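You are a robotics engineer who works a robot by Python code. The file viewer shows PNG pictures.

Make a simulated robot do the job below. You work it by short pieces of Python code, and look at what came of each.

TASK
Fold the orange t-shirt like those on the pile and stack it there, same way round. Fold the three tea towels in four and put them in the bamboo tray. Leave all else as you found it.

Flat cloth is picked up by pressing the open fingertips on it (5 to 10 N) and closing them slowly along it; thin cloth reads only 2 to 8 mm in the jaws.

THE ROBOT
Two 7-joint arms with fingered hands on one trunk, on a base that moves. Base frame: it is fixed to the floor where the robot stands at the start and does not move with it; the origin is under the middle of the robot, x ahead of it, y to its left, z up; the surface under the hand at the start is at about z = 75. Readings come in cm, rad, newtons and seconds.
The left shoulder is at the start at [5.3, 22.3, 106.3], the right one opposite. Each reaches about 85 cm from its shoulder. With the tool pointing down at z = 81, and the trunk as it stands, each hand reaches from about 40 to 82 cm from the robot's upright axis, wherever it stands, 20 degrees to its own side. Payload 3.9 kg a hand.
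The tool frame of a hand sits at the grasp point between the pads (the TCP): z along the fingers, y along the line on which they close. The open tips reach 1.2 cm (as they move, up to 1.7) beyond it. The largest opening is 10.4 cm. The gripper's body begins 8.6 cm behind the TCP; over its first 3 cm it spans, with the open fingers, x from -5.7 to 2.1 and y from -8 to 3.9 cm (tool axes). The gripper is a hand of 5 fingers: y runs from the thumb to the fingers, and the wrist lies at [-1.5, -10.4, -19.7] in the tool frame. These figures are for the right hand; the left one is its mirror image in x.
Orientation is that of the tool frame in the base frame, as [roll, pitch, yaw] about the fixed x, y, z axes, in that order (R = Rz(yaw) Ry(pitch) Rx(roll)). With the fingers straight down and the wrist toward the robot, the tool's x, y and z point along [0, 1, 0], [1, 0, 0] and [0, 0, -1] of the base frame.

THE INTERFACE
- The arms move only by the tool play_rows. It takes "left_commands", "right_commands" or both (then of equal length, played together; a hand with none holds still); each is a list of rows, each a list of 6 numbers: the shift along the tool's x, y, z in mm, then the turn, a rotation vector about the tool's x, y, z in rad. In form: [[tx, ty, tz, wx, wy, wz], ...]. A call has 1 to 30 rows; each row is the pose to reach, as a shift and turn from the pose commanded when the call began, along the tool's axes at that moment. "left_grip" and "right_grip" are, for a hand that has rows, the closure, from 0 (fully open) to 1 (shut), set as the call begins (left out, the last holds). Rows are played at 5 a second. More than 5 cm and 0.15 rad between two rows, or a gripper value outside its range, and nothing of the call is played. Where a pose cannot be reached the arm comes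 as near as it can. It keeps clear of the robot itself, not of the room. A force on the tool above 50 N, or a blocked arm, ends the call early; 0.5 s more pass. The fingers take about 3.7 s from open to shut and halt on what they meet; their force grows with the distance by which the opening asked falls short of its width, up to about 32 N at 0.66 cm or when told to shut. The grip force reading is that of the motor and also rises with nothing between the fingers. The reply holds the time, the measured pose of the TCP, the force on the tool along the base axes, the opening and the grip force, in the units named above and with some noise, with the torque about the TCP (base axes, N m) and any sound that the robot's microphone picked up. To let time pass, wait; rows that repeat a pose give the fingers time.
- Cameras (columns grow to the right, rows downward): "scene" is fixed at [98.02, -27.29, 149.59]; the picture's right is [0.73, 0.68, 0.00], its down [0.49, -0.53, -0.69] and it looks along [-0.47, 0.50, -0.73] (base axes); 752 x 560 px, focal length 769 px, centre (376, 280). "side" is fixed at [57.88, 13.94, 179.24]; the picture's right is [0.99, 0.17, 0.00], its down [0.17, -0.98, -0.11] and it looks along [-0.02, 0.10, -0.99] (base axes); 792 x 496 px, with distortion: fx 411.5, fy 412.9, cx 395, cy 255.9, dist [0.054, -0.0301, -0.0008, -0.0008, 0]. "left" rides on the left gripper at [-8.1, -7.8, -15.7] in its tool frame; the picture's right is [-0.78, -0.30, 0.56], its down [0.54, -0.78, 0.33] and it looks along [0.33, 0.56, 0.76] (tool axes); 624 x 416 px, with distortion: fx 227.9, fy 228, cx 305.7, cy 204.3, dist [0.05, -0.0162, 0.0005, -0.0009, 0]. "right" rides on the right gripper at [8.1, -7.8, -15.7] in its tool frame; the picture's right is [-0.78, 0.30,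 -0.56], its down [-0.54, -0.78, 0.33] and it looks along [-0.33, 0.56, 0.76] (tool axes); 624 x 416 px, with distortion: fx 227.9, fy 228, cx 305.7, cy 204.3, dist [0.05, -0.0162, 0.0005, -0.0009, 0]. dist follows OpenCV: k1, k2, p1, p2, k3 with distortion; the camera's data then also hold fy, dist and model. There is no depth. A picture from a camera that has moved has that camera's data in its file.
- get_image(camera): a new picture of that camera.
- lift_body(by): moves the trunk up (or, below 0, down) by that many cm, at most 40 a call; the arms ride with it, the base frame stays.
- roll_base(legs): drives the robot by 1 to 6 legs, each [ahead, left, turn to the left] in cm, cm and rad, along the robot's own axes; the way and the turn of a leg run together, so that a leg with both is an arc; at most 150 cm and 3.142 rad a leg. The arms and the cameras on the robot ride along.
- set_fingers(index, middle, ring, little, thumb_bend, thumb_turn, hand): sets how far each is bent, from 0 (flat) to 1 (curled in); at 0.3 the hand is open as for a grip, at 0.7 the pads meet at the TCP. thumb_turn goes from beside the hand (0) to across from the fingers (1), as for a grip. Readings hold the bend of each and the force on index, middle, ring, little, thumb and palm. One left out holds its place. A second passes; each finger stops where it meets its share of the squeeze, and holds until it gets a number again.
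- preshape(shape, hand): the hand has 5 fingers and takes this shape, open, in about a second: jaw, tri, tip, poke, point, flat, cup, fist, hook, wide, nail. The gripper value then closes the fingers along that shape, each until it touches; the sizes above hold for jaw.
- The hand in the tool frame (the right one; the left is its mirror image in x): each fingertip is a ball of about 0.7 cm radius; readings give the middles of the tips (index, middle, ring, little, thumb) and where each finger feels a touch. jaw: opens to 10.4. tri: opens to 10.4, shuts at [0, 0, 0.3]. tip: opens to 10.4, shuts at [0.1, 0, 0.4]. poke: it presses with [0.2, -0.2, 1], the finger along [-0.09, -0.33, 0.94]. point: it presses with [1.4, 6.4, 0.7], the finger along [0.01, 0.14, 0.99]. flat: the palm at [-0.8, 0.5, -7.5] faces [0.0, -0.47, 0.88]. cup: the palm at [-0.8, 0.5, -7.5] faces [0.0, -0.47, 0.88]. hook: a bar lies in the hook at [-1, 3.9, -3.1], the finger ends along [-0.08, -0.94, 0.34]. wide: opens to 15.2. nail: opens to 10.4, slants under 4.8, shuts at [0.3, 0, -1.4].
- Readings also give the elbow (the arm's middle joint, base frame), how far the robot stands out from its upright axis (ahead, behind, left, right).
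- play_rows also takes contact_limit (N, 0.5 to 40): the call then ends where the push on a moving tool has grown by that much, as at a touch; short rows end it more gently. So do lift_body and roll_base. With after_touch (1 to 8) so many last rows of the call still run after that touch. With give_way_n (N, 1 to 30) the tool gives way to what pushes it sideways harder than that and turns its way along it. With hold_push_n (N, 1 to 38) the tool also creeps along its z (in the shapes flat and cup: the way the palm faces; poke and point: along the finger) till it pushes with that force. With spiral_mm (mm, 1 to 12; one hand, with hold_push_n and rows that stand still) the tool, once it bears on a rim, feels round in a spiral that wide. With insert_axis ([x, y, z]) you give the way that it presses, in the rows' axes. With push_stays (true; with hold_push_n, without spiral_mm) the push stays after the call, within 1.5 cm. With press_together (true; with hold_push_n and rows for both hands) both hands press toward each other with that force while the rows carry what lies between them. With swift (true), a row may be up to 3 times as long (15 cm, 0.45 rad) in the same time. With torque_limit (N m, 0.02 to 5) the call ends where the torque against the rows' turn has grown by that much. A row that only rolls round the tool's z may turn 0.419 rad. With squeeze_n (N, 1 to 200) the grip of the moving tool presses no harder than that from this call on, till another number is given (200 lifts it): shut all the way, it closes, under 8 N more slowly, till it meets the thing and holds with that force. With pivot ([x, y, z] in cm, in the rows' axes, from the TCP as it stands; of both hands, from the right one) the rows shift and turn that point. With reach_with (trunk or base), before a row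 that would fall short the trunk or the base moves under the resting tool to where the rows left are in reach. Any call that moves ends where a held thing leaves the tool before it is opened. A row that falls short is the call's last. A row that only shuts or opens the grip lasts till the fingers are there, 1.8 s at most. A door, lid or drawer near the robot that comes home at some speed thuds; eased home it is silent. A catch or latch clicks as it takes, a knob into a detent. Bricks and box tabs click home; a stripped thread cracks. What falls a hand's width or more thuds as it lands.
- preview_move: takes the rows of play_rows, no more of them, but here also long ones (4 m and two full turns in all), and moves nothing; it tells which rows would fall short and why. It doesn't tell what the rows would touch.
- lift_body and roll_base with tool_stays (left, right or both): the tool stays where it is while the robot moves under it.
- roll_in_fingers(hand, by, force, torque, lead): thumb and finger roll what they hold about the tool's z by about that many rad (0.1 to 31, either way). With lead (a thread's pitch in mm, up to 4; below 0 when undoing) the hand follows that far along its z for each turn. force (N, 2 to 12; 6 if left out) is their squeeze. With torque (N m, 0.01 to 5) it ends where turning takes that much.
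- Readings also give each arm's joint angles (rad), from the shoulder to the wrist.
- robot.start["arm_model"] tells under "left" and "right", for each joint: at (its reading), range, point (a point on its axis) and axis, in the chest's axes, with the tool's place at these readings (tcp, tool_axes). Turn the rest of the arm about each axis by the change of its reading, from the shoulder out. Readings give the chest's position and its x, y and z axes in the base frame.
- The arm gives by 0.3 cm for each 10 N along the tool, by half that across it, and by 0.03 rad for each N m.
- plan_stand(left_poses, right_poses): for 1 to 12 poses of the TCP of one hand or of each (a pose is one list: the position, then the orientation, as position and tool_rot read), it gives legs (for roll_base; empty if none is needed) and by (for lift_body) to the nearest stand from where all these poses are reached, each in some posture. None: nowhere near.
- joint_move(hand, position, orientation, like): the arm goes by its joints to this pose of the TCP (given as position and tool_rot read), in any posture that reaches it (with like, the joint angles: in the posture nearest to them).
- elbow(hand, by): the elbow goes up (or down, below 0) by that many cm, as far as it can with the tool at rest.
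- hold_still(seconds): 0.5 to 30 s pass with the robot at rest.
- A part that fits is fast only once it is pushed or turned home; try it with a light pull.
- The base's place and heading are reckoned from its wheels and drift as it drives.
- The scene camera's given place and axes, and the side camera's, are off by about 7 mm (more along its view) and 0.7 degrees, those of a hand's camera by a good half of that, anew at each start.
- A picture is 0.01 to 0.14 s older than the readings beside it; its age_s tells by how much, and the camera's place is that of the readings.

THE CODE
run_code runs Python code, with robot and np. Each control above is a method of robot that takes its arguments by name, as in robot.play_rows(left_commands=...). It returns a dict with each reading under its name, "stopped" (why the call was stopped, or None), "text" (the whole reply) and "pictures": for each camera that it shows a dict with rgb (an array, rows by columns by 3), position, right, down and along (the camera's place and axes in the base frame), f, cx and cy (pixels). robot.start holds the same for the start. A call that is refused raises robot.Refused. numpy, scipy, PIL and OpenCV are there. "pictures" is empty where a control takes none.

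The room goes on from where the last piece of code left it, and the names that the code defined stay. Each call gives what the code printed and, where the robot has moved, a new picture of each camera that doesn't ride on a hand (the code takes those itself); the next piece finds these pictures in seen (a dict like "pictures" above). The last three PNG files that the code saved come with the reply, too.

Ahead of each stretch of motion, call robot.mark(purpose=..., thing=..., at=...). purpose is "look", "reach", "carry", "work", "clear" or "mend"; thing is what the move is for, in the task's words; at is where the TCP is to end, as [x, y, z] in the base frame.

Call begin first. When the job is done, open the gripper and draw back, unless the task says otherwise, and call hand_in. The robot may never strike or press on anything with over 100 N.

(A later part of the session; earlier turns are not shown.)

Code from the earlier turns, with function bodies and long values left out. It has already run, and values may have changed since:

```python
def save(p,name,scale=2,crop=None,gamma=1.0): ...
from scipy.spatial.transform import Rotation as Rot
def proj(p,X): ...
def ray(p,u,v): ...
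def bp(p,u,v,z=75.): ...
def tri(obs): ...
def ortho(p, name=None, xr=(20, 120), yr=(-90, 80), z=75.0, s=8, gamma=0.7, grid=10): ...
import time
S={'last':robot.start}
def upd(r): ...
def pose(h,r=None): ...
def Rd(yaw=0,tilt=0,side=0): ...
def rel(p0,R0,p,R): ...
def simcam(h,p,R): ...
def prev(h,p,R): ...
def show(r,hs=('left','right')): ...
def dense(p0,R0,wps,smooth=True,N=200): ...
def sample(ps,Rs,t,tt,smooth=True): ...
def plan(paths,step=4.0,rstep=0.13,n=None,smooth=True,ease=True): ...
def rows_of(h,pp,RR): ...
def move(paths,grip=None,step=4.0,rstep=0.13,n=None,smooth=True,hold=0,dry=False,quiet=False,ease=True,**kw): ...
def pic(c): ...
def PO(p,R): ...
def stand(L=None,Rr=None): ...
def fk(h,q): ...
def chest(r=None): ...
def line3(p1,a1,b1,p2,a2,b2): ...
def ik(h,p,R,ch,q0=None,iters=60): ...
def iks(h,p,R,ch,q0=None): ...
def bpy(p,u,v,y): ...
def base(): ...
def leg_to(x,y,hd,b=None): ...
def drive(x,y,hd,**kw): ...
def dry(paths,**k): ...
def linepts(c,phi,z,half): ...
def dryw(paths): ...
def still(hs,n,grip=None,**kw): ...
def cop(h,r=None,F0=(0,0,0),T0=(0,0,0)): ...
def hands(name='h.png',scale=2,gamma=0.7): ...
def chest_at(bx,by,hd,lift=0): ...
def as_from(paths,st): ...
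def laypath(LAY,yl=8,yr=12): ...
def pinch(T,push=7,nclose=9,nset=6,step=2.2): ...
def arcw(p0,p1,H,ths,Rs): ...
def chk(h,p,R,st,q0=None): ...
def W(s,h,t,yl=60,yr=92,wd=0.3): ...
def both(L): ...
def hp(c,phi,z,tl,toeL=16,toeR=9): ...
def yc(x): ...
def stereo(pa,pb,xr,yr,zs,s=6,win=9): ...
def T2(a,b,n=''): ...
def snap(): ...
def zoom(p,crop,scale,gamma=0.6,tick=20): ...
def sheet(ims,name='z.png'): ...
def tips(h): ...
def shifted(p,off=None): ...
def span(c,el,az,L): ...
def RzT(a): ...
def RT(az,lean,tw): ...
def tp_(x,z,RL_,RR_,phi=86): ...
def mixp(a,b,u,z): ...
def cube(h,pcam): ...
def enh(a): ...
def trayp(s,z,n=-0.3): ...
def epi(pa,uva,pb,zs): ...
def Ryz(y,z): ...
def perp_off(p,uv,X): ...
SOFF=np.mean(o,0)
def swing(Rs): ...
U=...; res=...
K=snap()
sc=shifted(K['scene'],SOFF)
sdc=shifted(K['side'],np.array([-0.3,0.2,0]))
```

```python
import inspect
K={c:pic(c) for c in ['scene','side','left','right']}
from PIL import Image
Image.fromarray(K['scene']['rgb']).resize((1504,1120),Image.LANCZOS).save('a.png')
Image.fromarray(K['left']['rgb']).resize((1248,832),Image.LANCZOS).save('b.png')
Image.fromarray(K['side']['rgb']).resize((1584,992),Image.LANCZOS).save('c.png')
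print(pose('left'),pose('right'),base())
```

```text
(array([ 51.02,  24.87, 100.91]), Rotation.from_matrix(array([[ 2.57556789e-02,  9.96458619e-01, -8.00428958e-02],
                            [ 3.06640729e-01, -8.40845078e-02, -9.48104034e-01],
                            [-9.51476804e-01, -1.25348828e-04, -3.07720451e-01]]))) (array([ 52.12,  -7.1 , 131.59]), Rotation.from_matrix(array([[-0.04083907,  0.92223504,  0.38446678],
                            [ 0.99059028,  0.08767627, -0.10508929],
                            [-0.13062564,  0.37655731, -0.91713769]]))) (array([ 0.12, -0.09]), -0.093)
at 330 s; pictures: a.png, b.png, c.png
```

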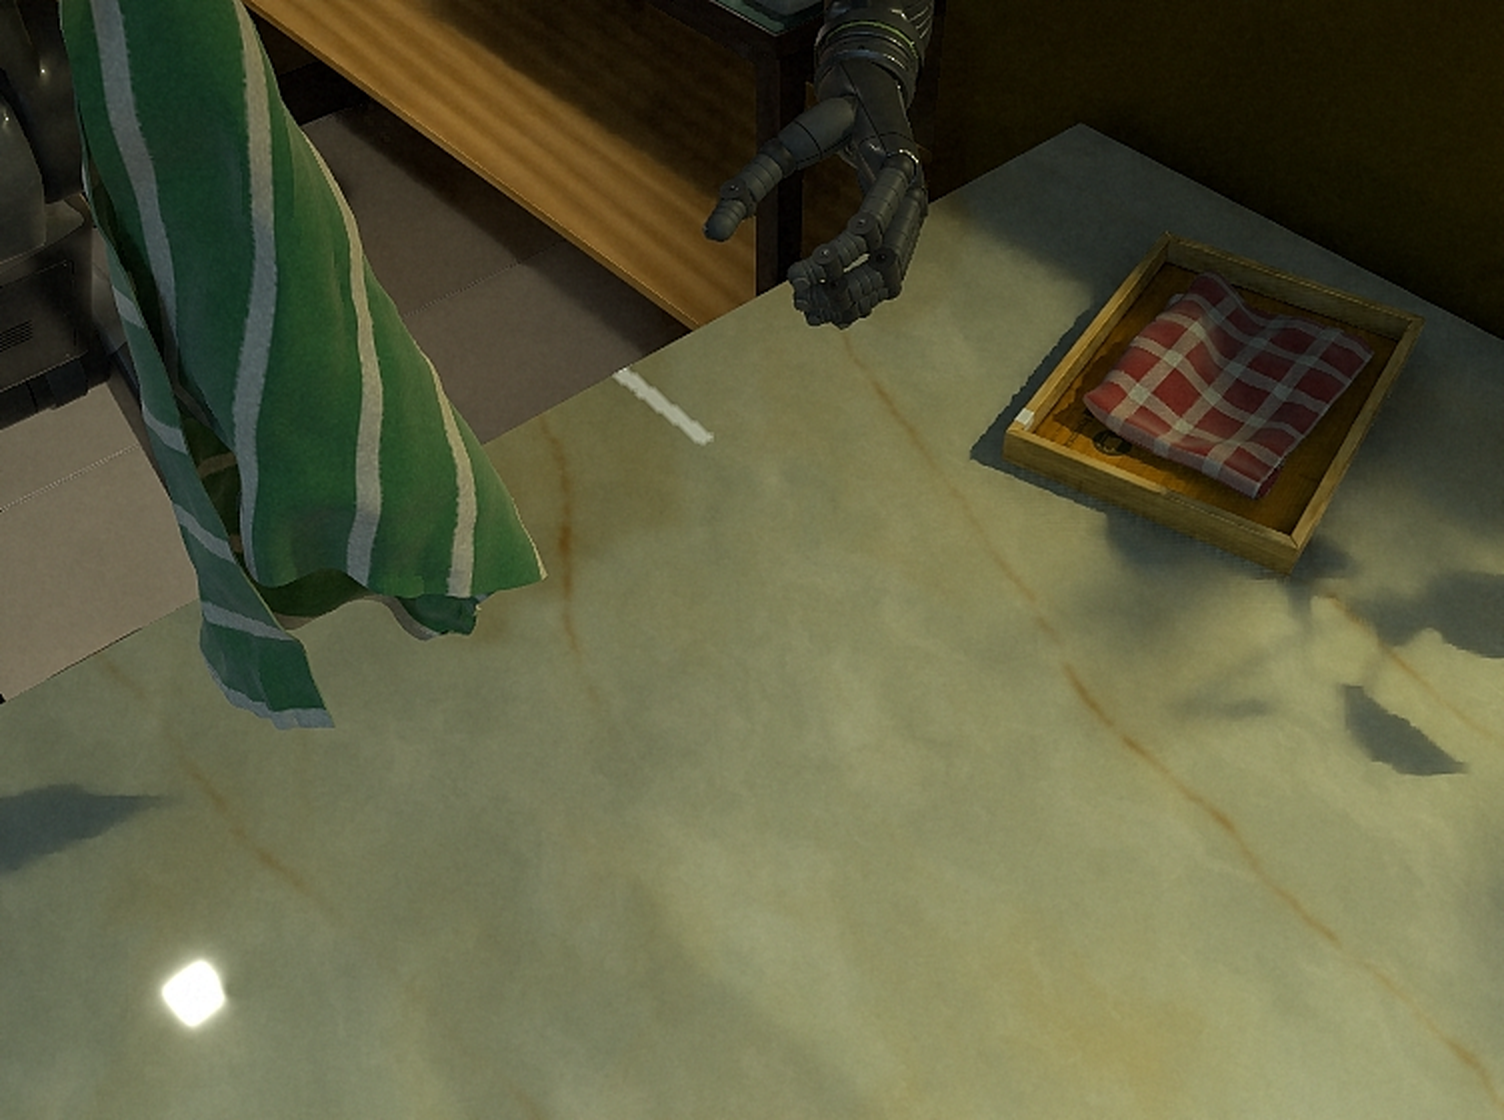

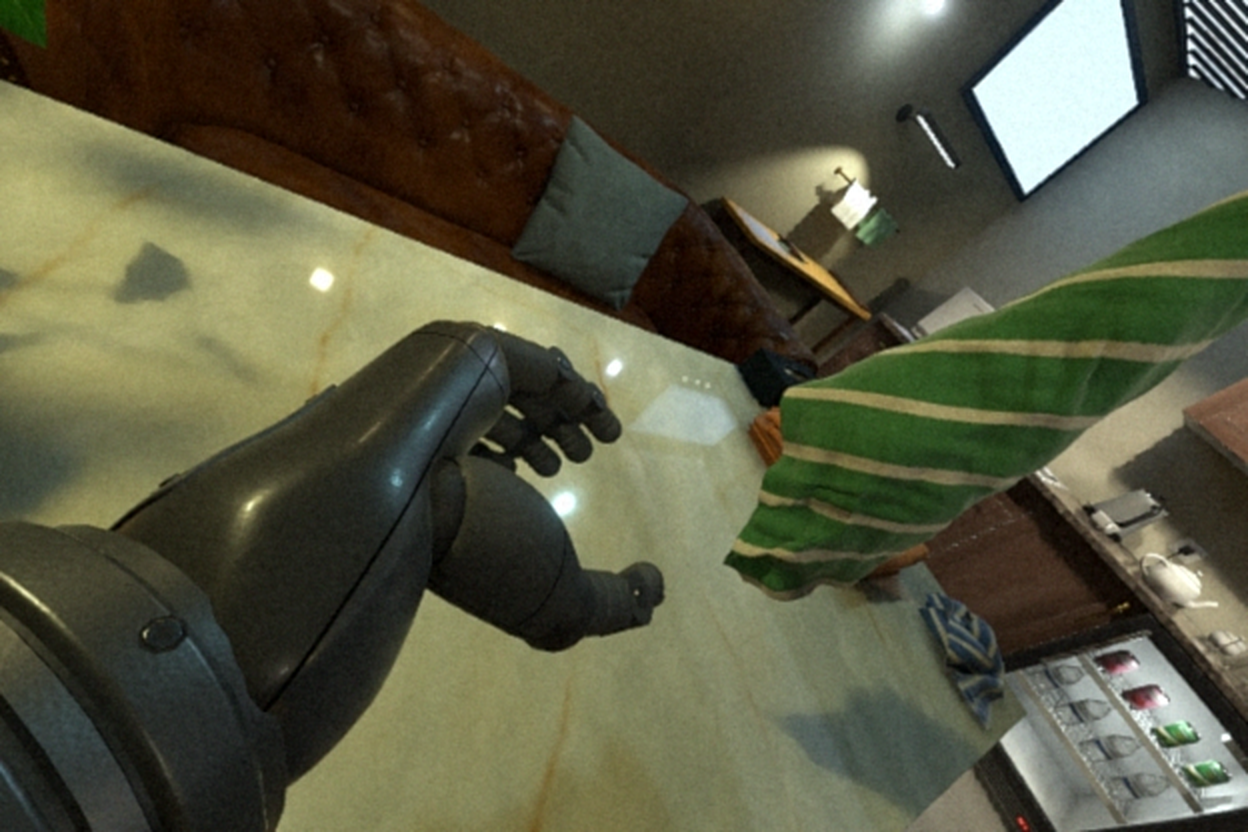

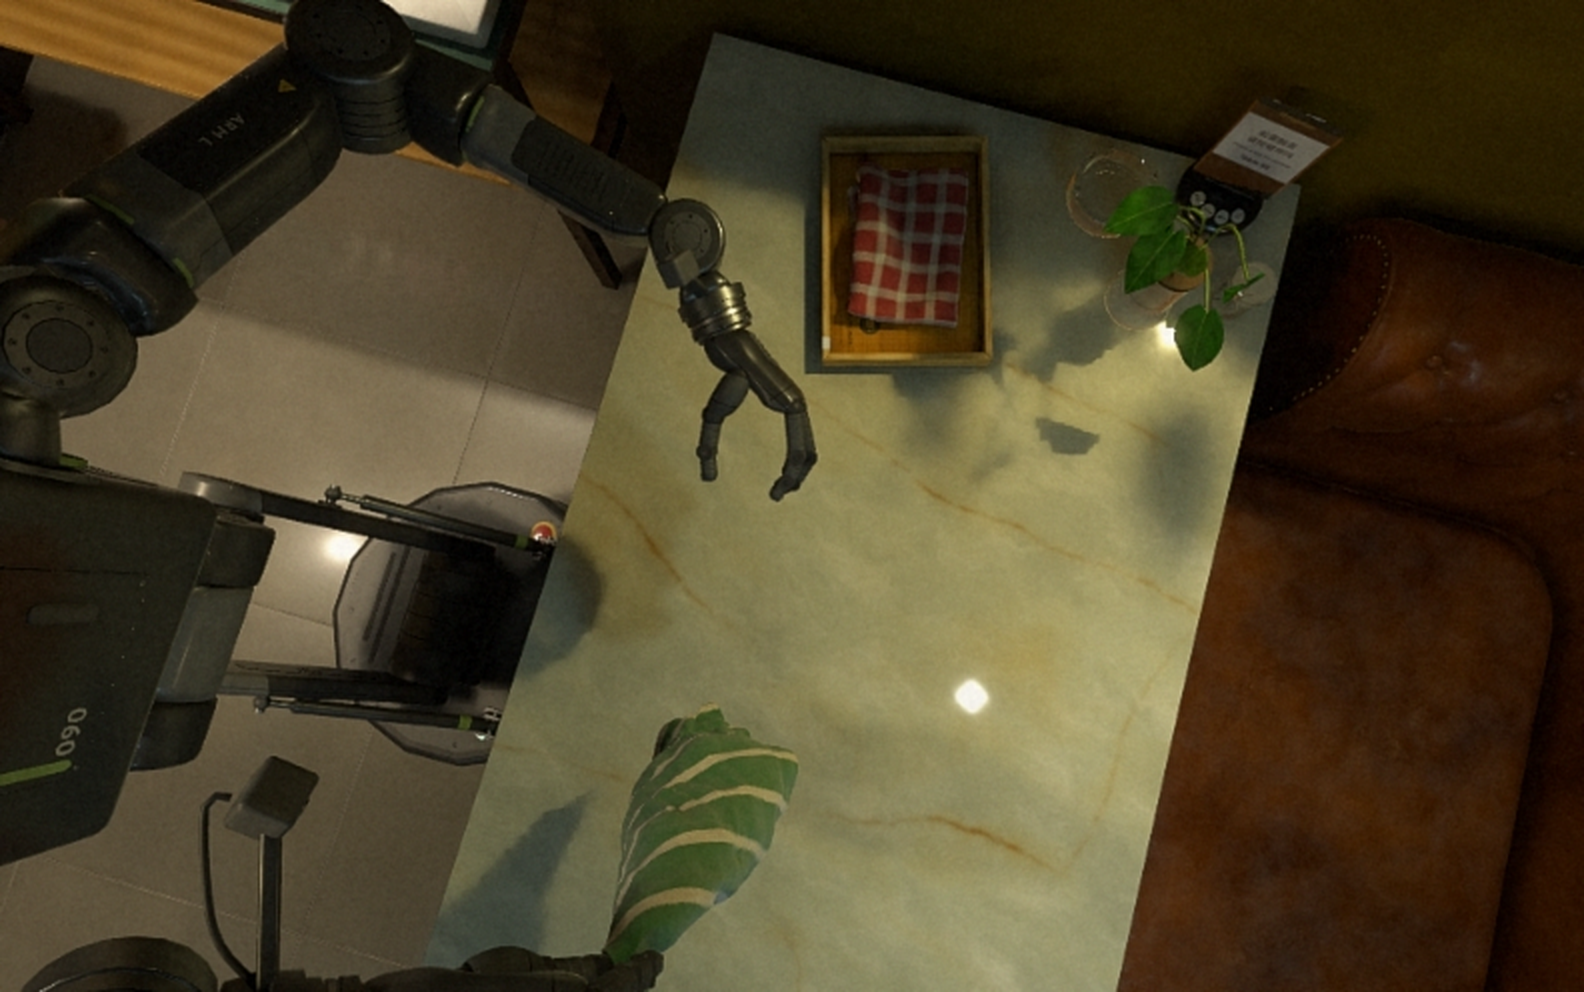

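```python
sheet([zoom(K['scene'],(100,240,300,380),5),zoom(K['left'],(340,180,480,320),5)],'a.png')
sheet([zoom(K['side'],(290,330,420,490),5),zoom(K['right'],(200,110,460,400),3)],'b.png')
print({k:v for k,v in S['last'].items() if 'joint' in k or 'elbow' in k or 'chest' in k})
for yaw in (60,75,90):
  for p in ((55,-7,131.6),(57,-3,131.6)):
    print(yaw,p,dry({'right':[(np.array(p),Rd(yaw,22,-8))]}))
```

```text
{'left_joint angles': [0.473, 1.176, -0.698, 1.517, 2.653, -0.677, -0.213], 'left_elbow': [13.3, 51.4, 112.5], 'right_joint angles': [2.025, 0.401, -1.417, 1.719, 1.035, -1.515, 1.101], 'right_elbow': [25.8, -35.4, 137.8], "left joints allow a turn about the tool's z of": [1.571, -2.618], 'chest position': [-2.67, 0.75, 124.09], 'chest axes': [[0.996, -0.0891, -0.0069], [0.0891, 0.996, -0.0016], [0.0071, 0.001, 1.0]]}
60 (55, -7, 131.6) [9] every row is in reach
60 (57, -3, 131.6) [9] every row is in reach
75 (55, -7, 131.6) [12] every row is in reach
75 (57, -3, 131.6) [12] every row is in reach
90 (55, -7, 131.6) [14] every row is in reach
90 (57, -3, 131.6) [14] every row is in reach
at 330 s; pictures: scene, side, a.png, b.png
```

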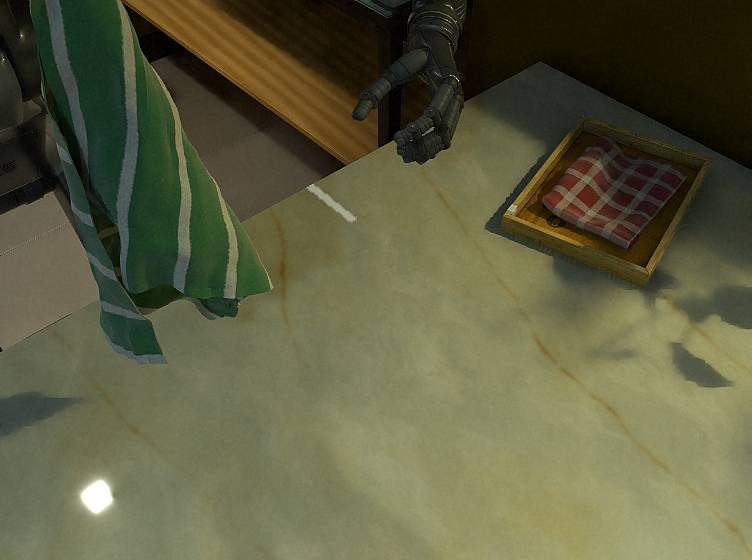

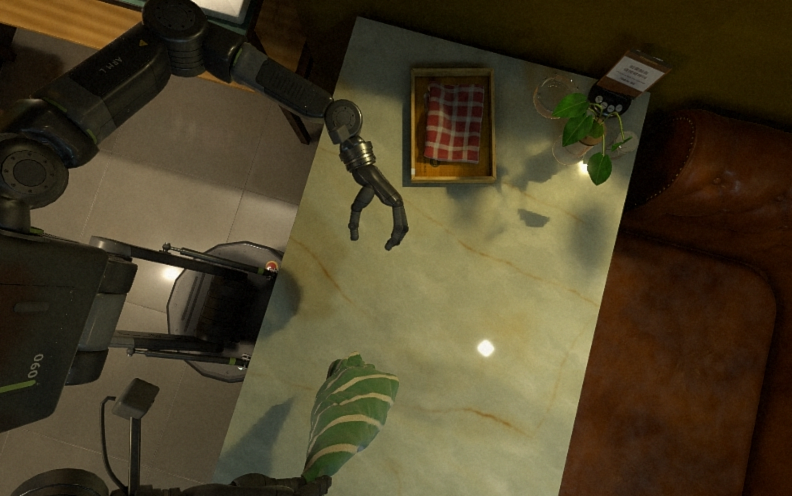

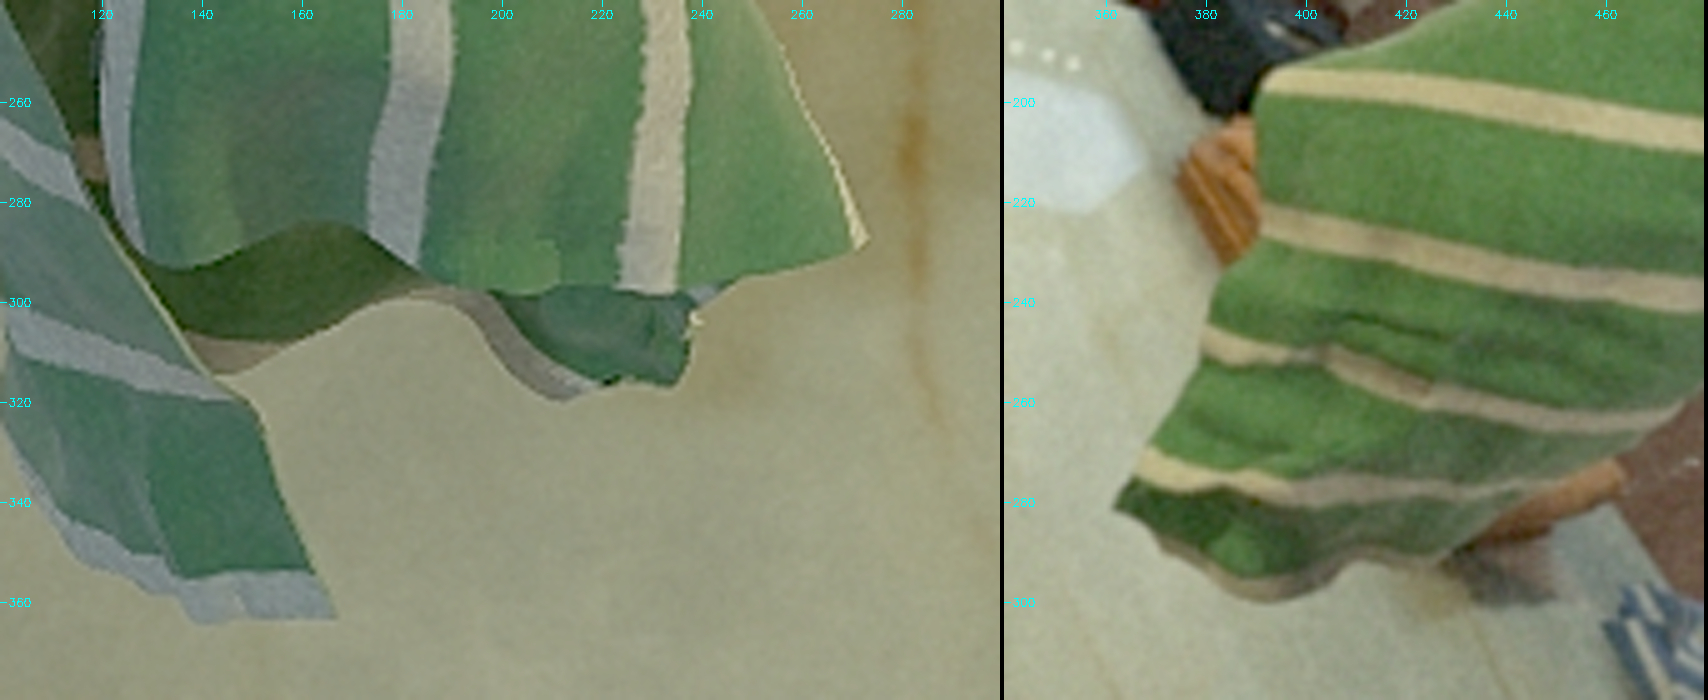

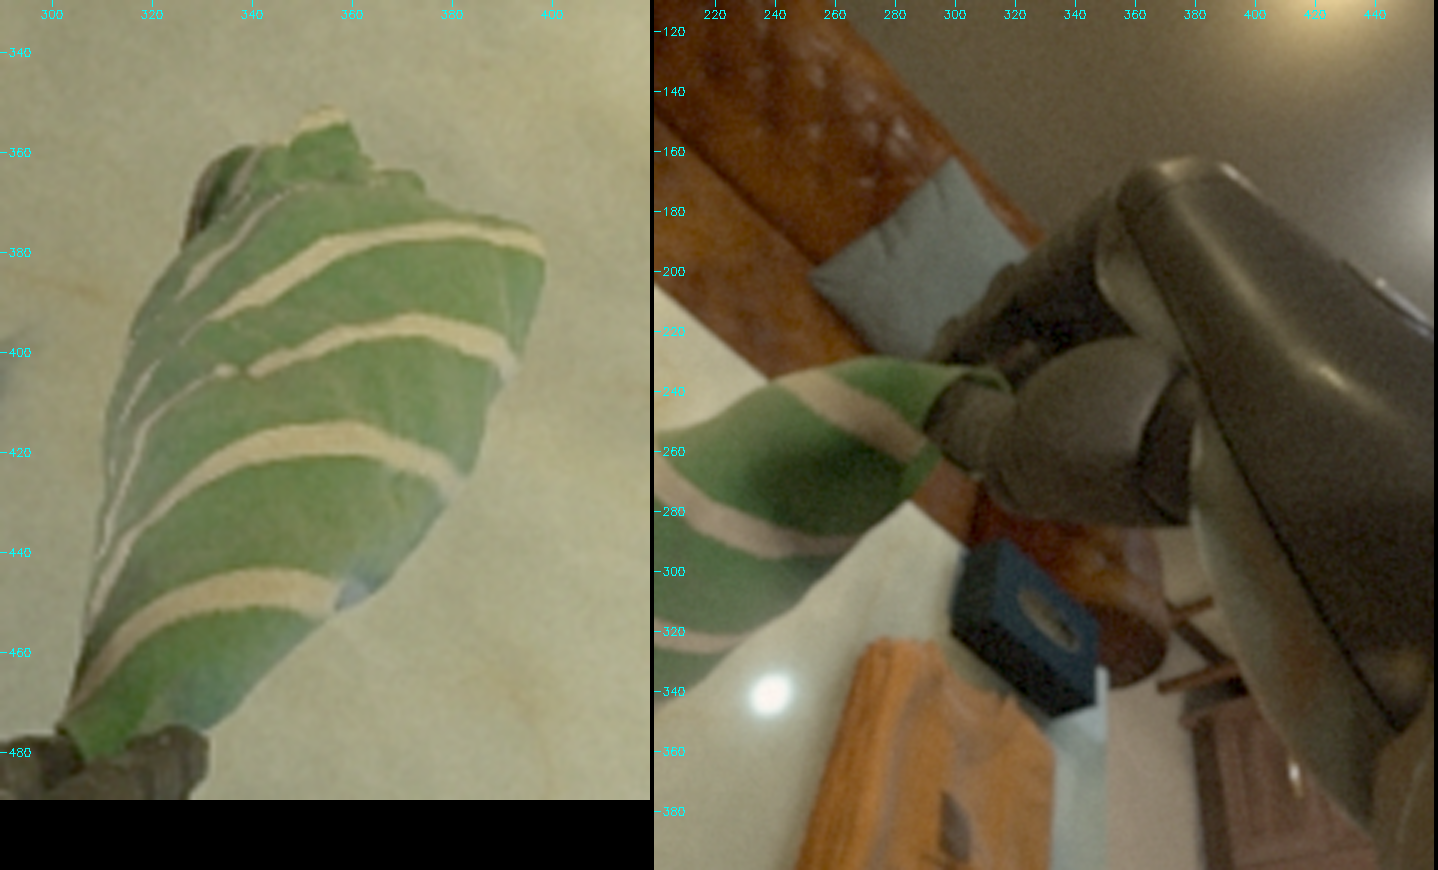

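```python
P={'right':[(np.array([57,-4,133.]),Rd(80,22,-8))],'left':[(np.array([48.5,11,91.5]),Rd(-8,0,-76))]}
d=dry(P,rstep=0.09); print(d)
if 'every' in d:
    robot.mark(purpose='reach',thing='green tea towel, lowest corner',at=[48.5,-4,91.5])
    move(P,rstep=0.09,hold=3)
    K=snap()
    sheet([zoom(K['scene'],(40,140,340,440),3),zoom(K['left'],(240,110,500,370),3.5)],'a.png')
    sheet([zoom(K['side'],(250,260,450,490),4)],'b.png')
```

```text
[18] every row is in reach
t 334.5 stopped: None
  right [56.99, -4.05, 133.01] [2.758, 0.126, 2.914] F [0.0, -0.2, -0.3] open 0.0 gf 31.9 ff [0.0, 0.0, 0.0, 0.1, 0.0, 0.1]
  left [48.42, 10.93, 91.56] [3.134, 1.325, 1.427] F [2.2, -1.0, -2.0] open 5.19 gf 0.1 ff [0.0, 0.1, 0.1, 0.0, 0.0, 0.0]
at 335 s; pictures: scene, side, a.png, b.png
```

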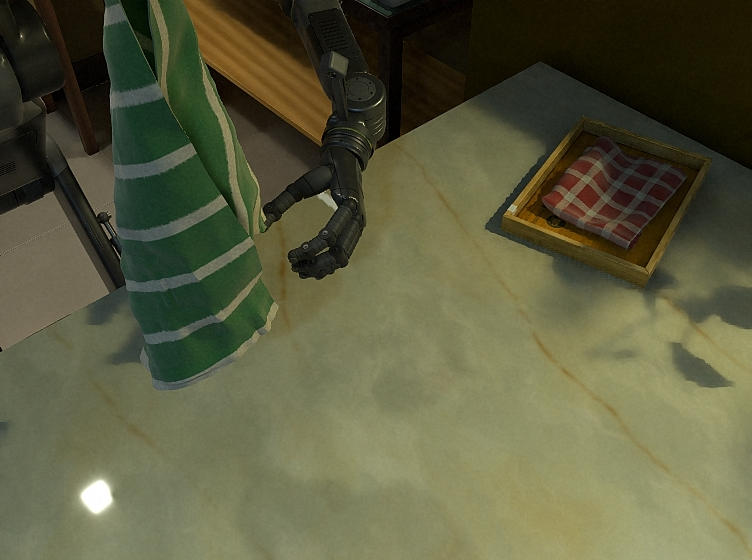

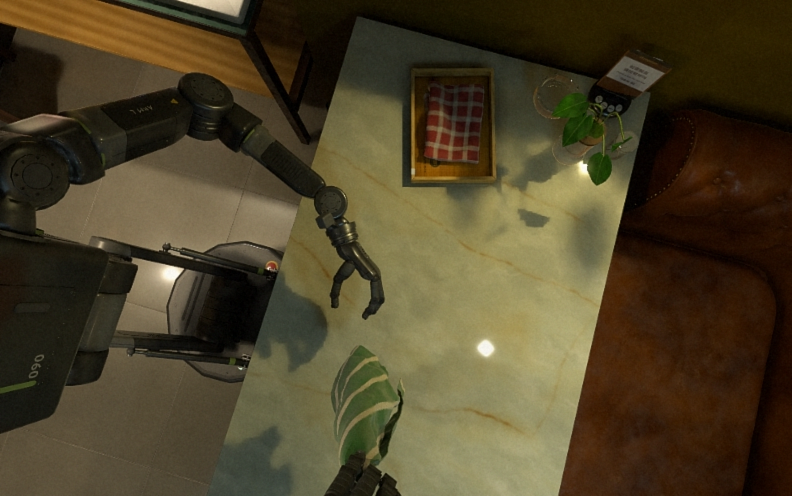

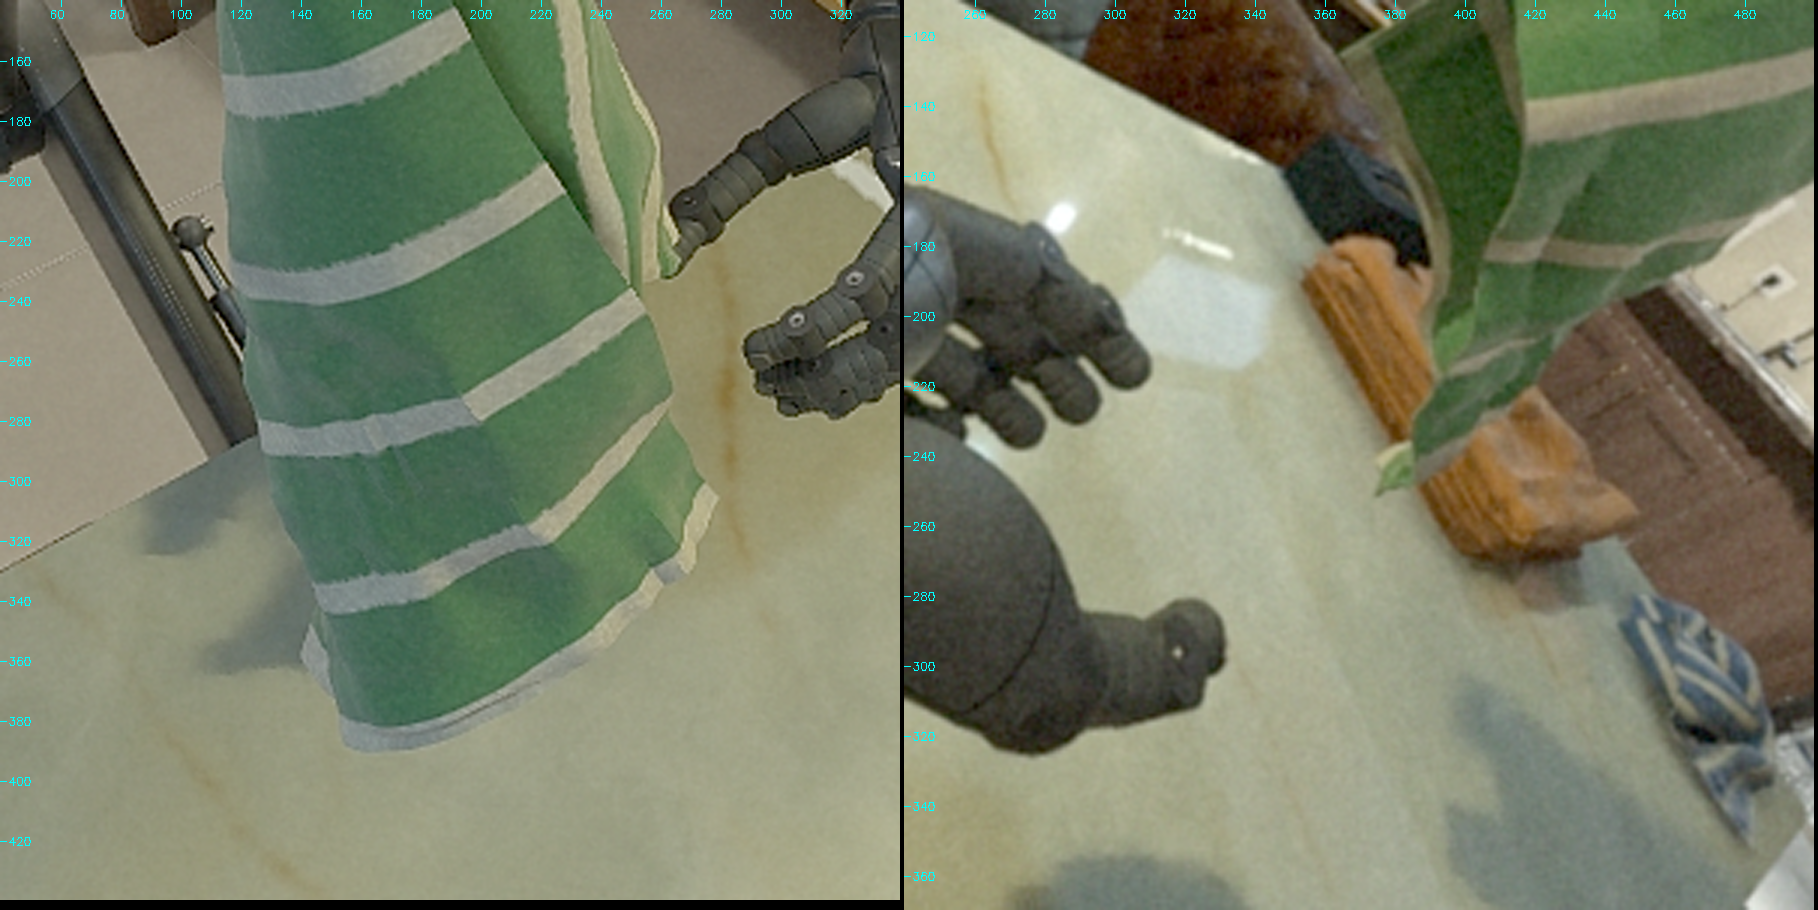

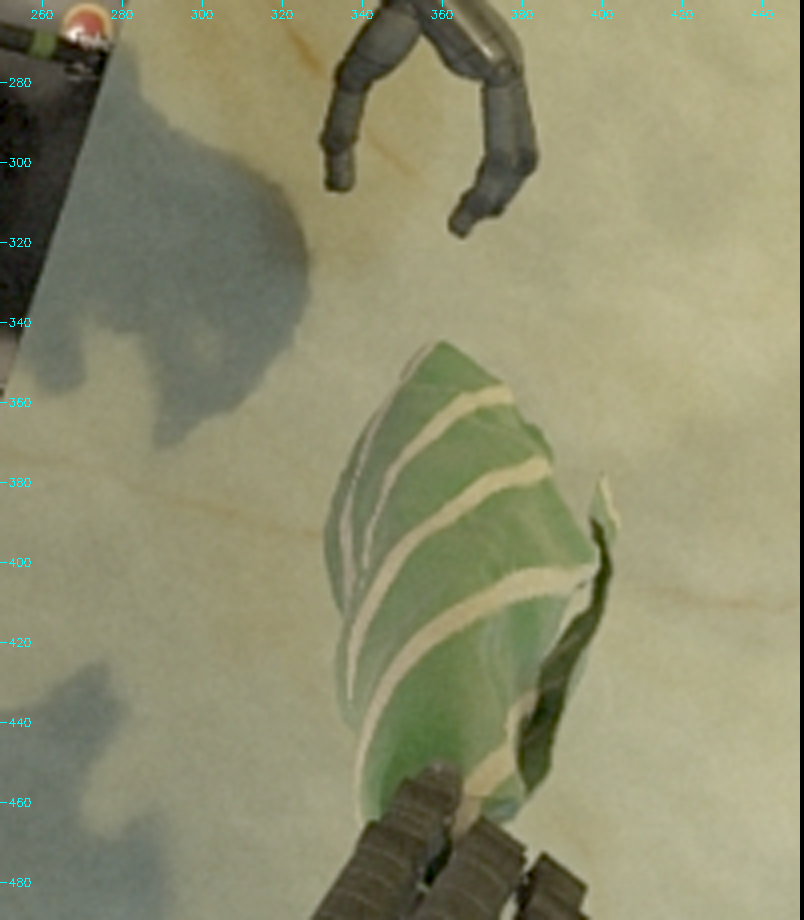

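```python
K=snap()
sheet([zoom(K['left'],(350,150,450,270),7,tick=10),zoom(K['left'],(300,0,560,270),3.1)],'a.png')
A0=np.array([48.4,-3.35,89.4])
print(proj(K['left'],A0), proj(K['scene'],A0), proj(K['side'],A0))
for z in (88.5,89.4,90.3,91): print(z,bp(K['left'],375,250,z).round(1))
print(K['left']['position'])
```

```text
[369.18031611 250.05743328] [178.86533288 320.17066996] [337.14554016 373.14222753]
88.5 [48.7 -6.9 88.5]
89.4 [48.3 -4.9 89.4]
90.3 [47.9 -3.  90.3]
91 [47.6 -1.5 91. ]
[ 42.48  25.17 103.37]
at 335 s; pictures: a.png
```

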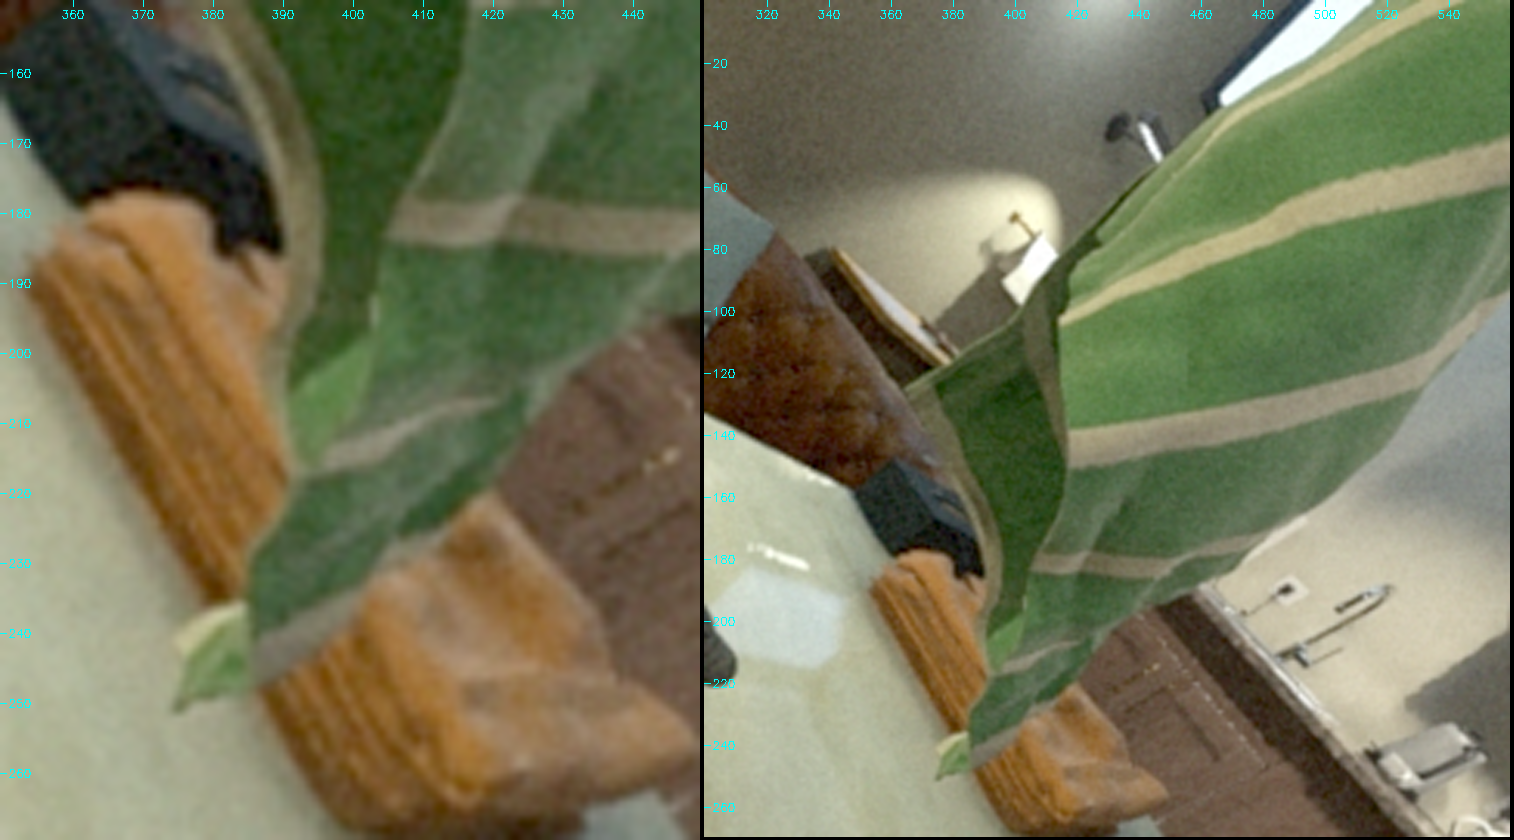

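```python
pl=K['left']; p1,R1=pose('left')
p0=np.array([51.02,24.87,100.91]); R0=Rot.from_matrix(np.array([[2.57556789e-02,9.96458619e-01,-8.00428958e-02],[3.06640729e-01,-8.40845078e-02,-9.48104034e-01],[-9.51476804e-01,-1.25348828e-04,-3.07720451e-01]]))
def recam(p,fp,fR):
    q=dict(p); q['position']=fp(np.array(p['position']))
    for k in ('right','down','along'): q[k]=fR.apply(np.array(p[k]))
    return q
dR=R0*R1.inv()
old=recam(pl,lambda x:p0+dR.apply(x-p1),dR)
Z75=Rot.from_euler('z',75,degrees=True); c0=np.array([52.12,-7.1,131.59]); c1=pose('right')[0]
oldm=recam(old,lambda x:c1+Z75.apply(x-c0),Z75)
scm=recam(K['scene'],lambda x:c1+Z75.apply(x-c0),Z75)
olds=[(390,195),(391,223),(380,246),(365,272),(361.5,281)]
news=[(415,103),(417,145),(406,181),(394,217),(385,245),(375,240),(375,250)]
for o in olds:
    for n_ in news:
        X,e=tri([(oldm,*o),(pl,*n_)])
        if np.max(e)<8 if hasattr(e,'__len__') else e<8: print(o,n_,X.round(1),e)
T2((scm,272,288),(K['side'],360,345),'bulge')
```

```text
(390, 195) (417, 145) [ 51.4   5.8 102.3] [array([-0.1,  0.1]), array([ 0.2, -0.3])]
(391, 223) (406, 181) [51.   1.9 99.4] [array([-0.5,  0.3]), array([ 0.6, -0.8])]
(380, 246) (394, 217) [49.3 -0.1 95.8] [array([-0.9,  0.4]), array([ 0.8, -1.3])]
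(365, 272) (385, 245) [47.5 -2.4 91.8] [array([ 1.5, -0.5]), array([-1.,  2.])]
(365, 272) (375, 240) [48.7 -2.4 91. ] [array([ 1.4, -0.5]), array([-0.9,  1.8])]
(365, 272) (375, 250) [47.9 -2.3 90.9] [array([-1.6,  0.5]), array([ 1.1, -2.1])]
(361.5, 281) (385, 245) [47.4 -3.4 90.9] [array([ 4.6, -1.7]), array([-2.9,  6. ])]
(361.5, 281) (375, 240) [48.7 -3.5 90. ] [array([ 4.5, -1.6]), array([-2.8,  5.8])]
(361.5, 281) (375, 250) [47.9 -3.3 89.9] [array([ 1.4, -0.4]), array([-0.9,  1.8])]
bulge [ 52.5   5.2 101.7] [array([-7.8,  0.4]), array([-1.5, -3.4])]
at 335 s; pictures: none, as the robot has not moved
```

```python
P={'left':[(np.array([48.4,2.5,91.7]),Rd(-10,0,-80)),(np.array([47.7,-4.9,91.8]),Rd(-10,0,-81))]}
d=dry(P,step=2.5); print(d)
if 'every' in d:
    robot.mark(purpose='reach',thing='green tea towel, lowest corner',at=[47.7,-4.9,91.8])
    move(P,step=2.5)
    K=snap()
    sheet([zoom(K['left'],(240,140,420,320),5),zoom(K['scene'],(100,180,340,400),4)],'a.png')
```

```text
[8] every row is in reach
t 337.2 stopped: None
  left [47.67, -4.8, 91.87] [-3.131, 1.41, 1.403] F [2.3, -1.1, -2.2] open 5.19 gf 0.0 ff [0.1, 0.1, 0.1, 0.1, 0.0, 0.0]
at 337 s; pictures: scene, side, a.png
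```

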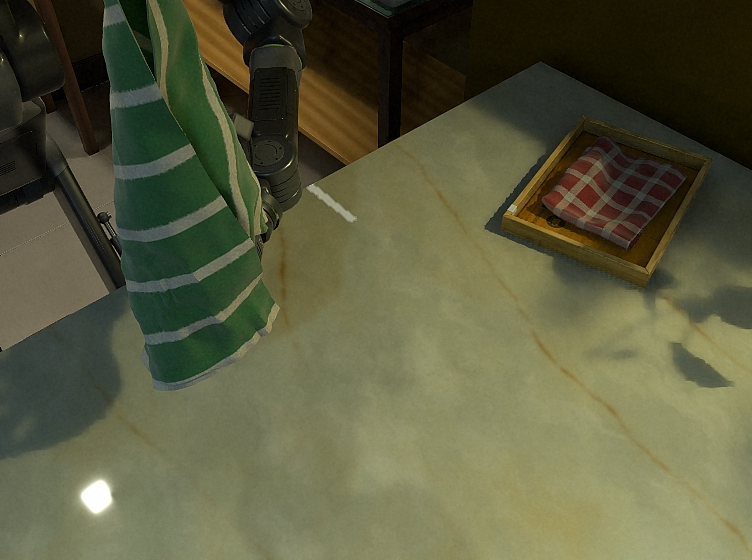

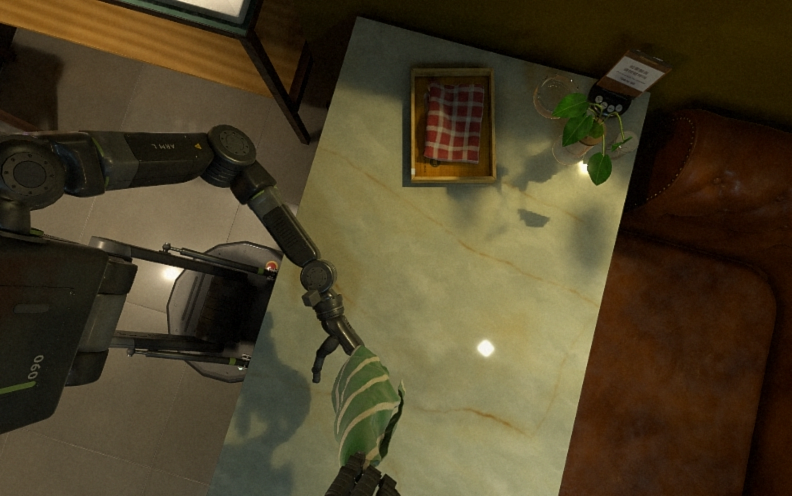

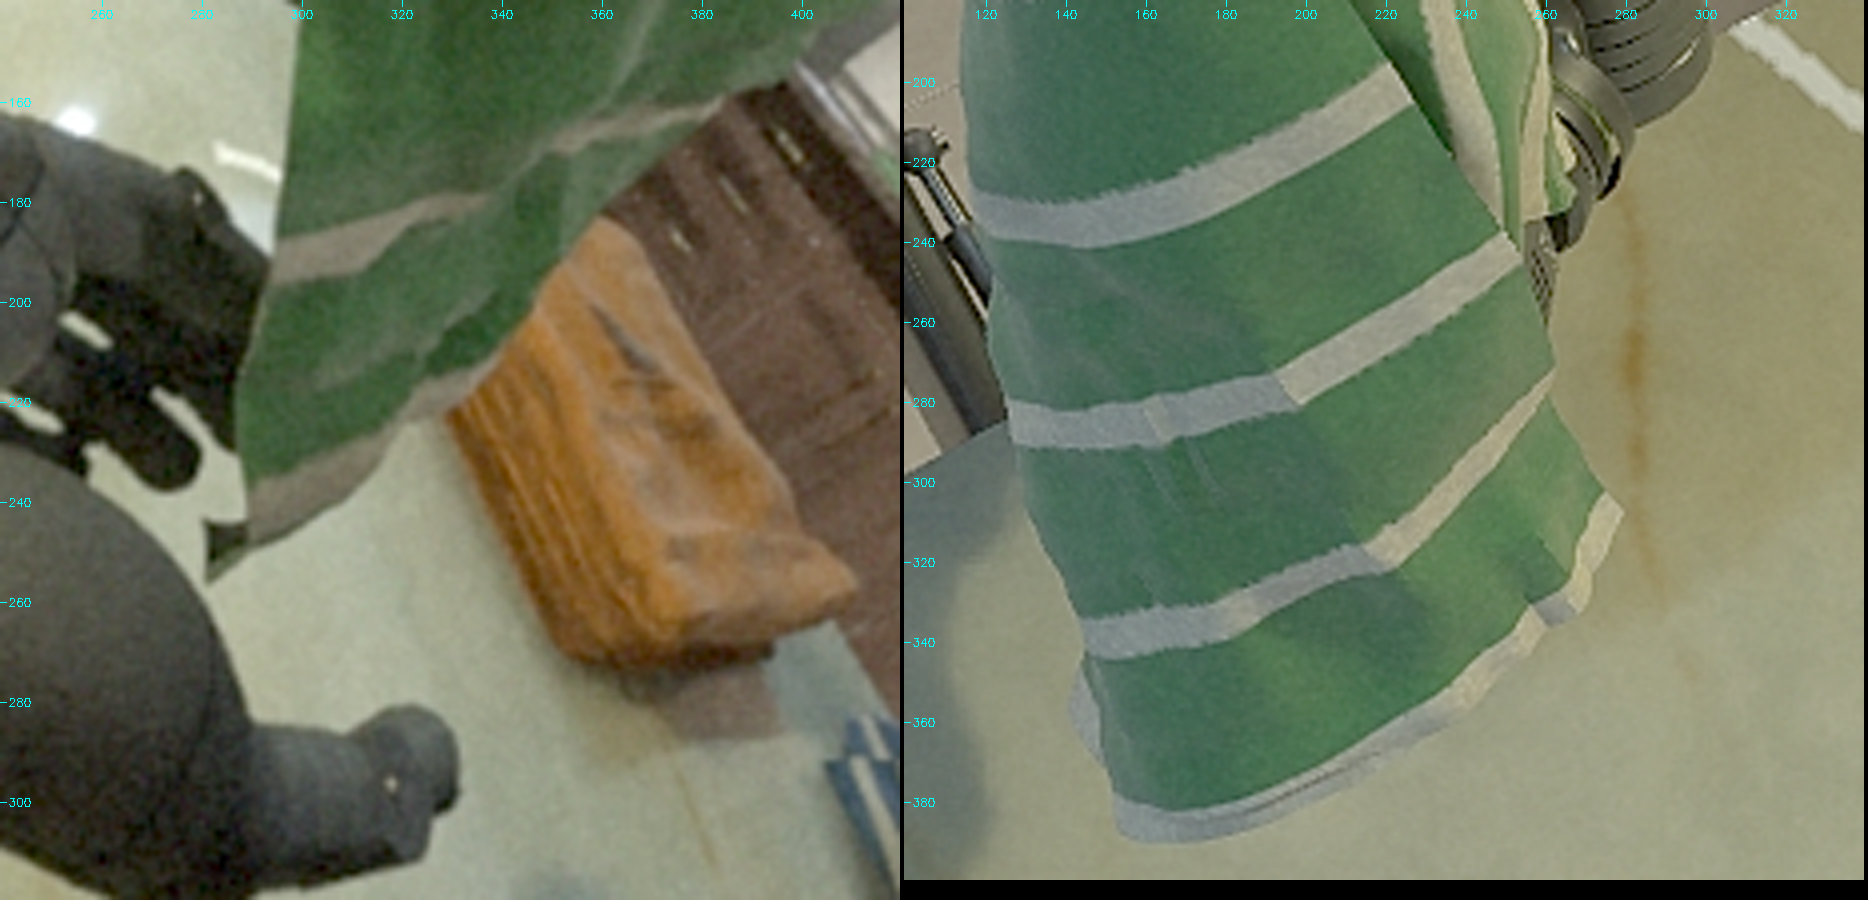

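```python
p2=K['left']
for a,b in [((385,245),(289,243)),((375,250),(281,256)),((394,217),(294,192)),((375,240),(280,244)),((403,235),(318,228))]:
    X=T2((pl,*a),(p2,*b)); print('   tool',pose('left')[1].inv().apply(X-pose('left')[0]).round(1))
print(proj(p2,pose('left')[0]), tips('left'))
```

```text
[47.8 -2.5 92.1] [array([-0.1, -1.2]), array([-0.1,  1.9])]
   tool [ 0.1 -0.3 -2.3]
 [48.  -3.7 90. ] [array([0.1, 0.5]), array([-0.1, -0.8])]
   tool [ 2.1  0.1 -0.9]
 [49.4 -0.2 95.8] [array([ 0.6, -1.8]), array([-1.1,  3.2])]
   tool [-3.1  0.9 -5.4]
 [48.8 -3.1 90.9] [array([0.2, 1.7]), array([-0.1, -2.7])]
   tool [ 1.3  0.8 -1.7]
 [47.9 -3.7 94.2] [array([ 0.1, -0.9]), array([-0.2,  1.5])]
   tool [-2.2  0.  -1.5]
[306.31870344 246.83282058] [[50.86133963 -5.87214104 92.38270359]
 [50.82524122 -5.60562997 90.74265214]
 [51.01643377 -5.03606686 89.07617584]
 [51.57508265 -3.55872407 87.80796066]
 [44.15063704 -4.48174376 91.85595301]]
at 337 s; pictures: none, as the robot has not moved
```

```python
still(['left'],10,grip=1)
K=snap()
sheet([zoom(K['left'],(240,140,420,320),5)],'a.png')
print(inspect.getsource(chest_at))
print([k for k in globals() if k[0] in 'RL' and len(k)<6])
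```

```text
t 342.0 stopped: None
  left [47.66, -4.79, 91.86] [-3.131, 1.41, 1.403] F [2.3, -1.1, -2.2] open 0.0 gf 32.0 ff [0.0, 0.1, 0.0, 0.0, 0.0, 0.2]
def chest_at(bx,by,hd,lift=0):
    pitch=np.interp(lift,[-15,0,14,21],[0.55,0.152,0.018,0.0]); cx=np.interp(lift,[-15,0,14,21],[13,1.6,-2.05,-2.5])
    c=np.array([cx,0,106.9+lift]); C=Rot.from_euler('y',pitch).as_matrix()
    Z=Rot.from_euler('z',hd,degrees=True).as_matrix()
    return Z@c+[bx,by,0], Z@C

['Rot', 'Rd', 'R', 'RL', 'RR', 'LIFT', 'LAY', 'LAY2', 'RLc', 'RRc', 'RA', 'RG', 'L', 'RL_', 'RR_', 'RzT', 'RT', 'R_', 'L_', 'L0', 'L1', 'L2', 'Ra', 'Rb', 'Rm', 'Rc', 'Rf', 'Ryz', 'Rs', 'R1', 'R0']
at 342 s; pictures: scene, side, a.png
```

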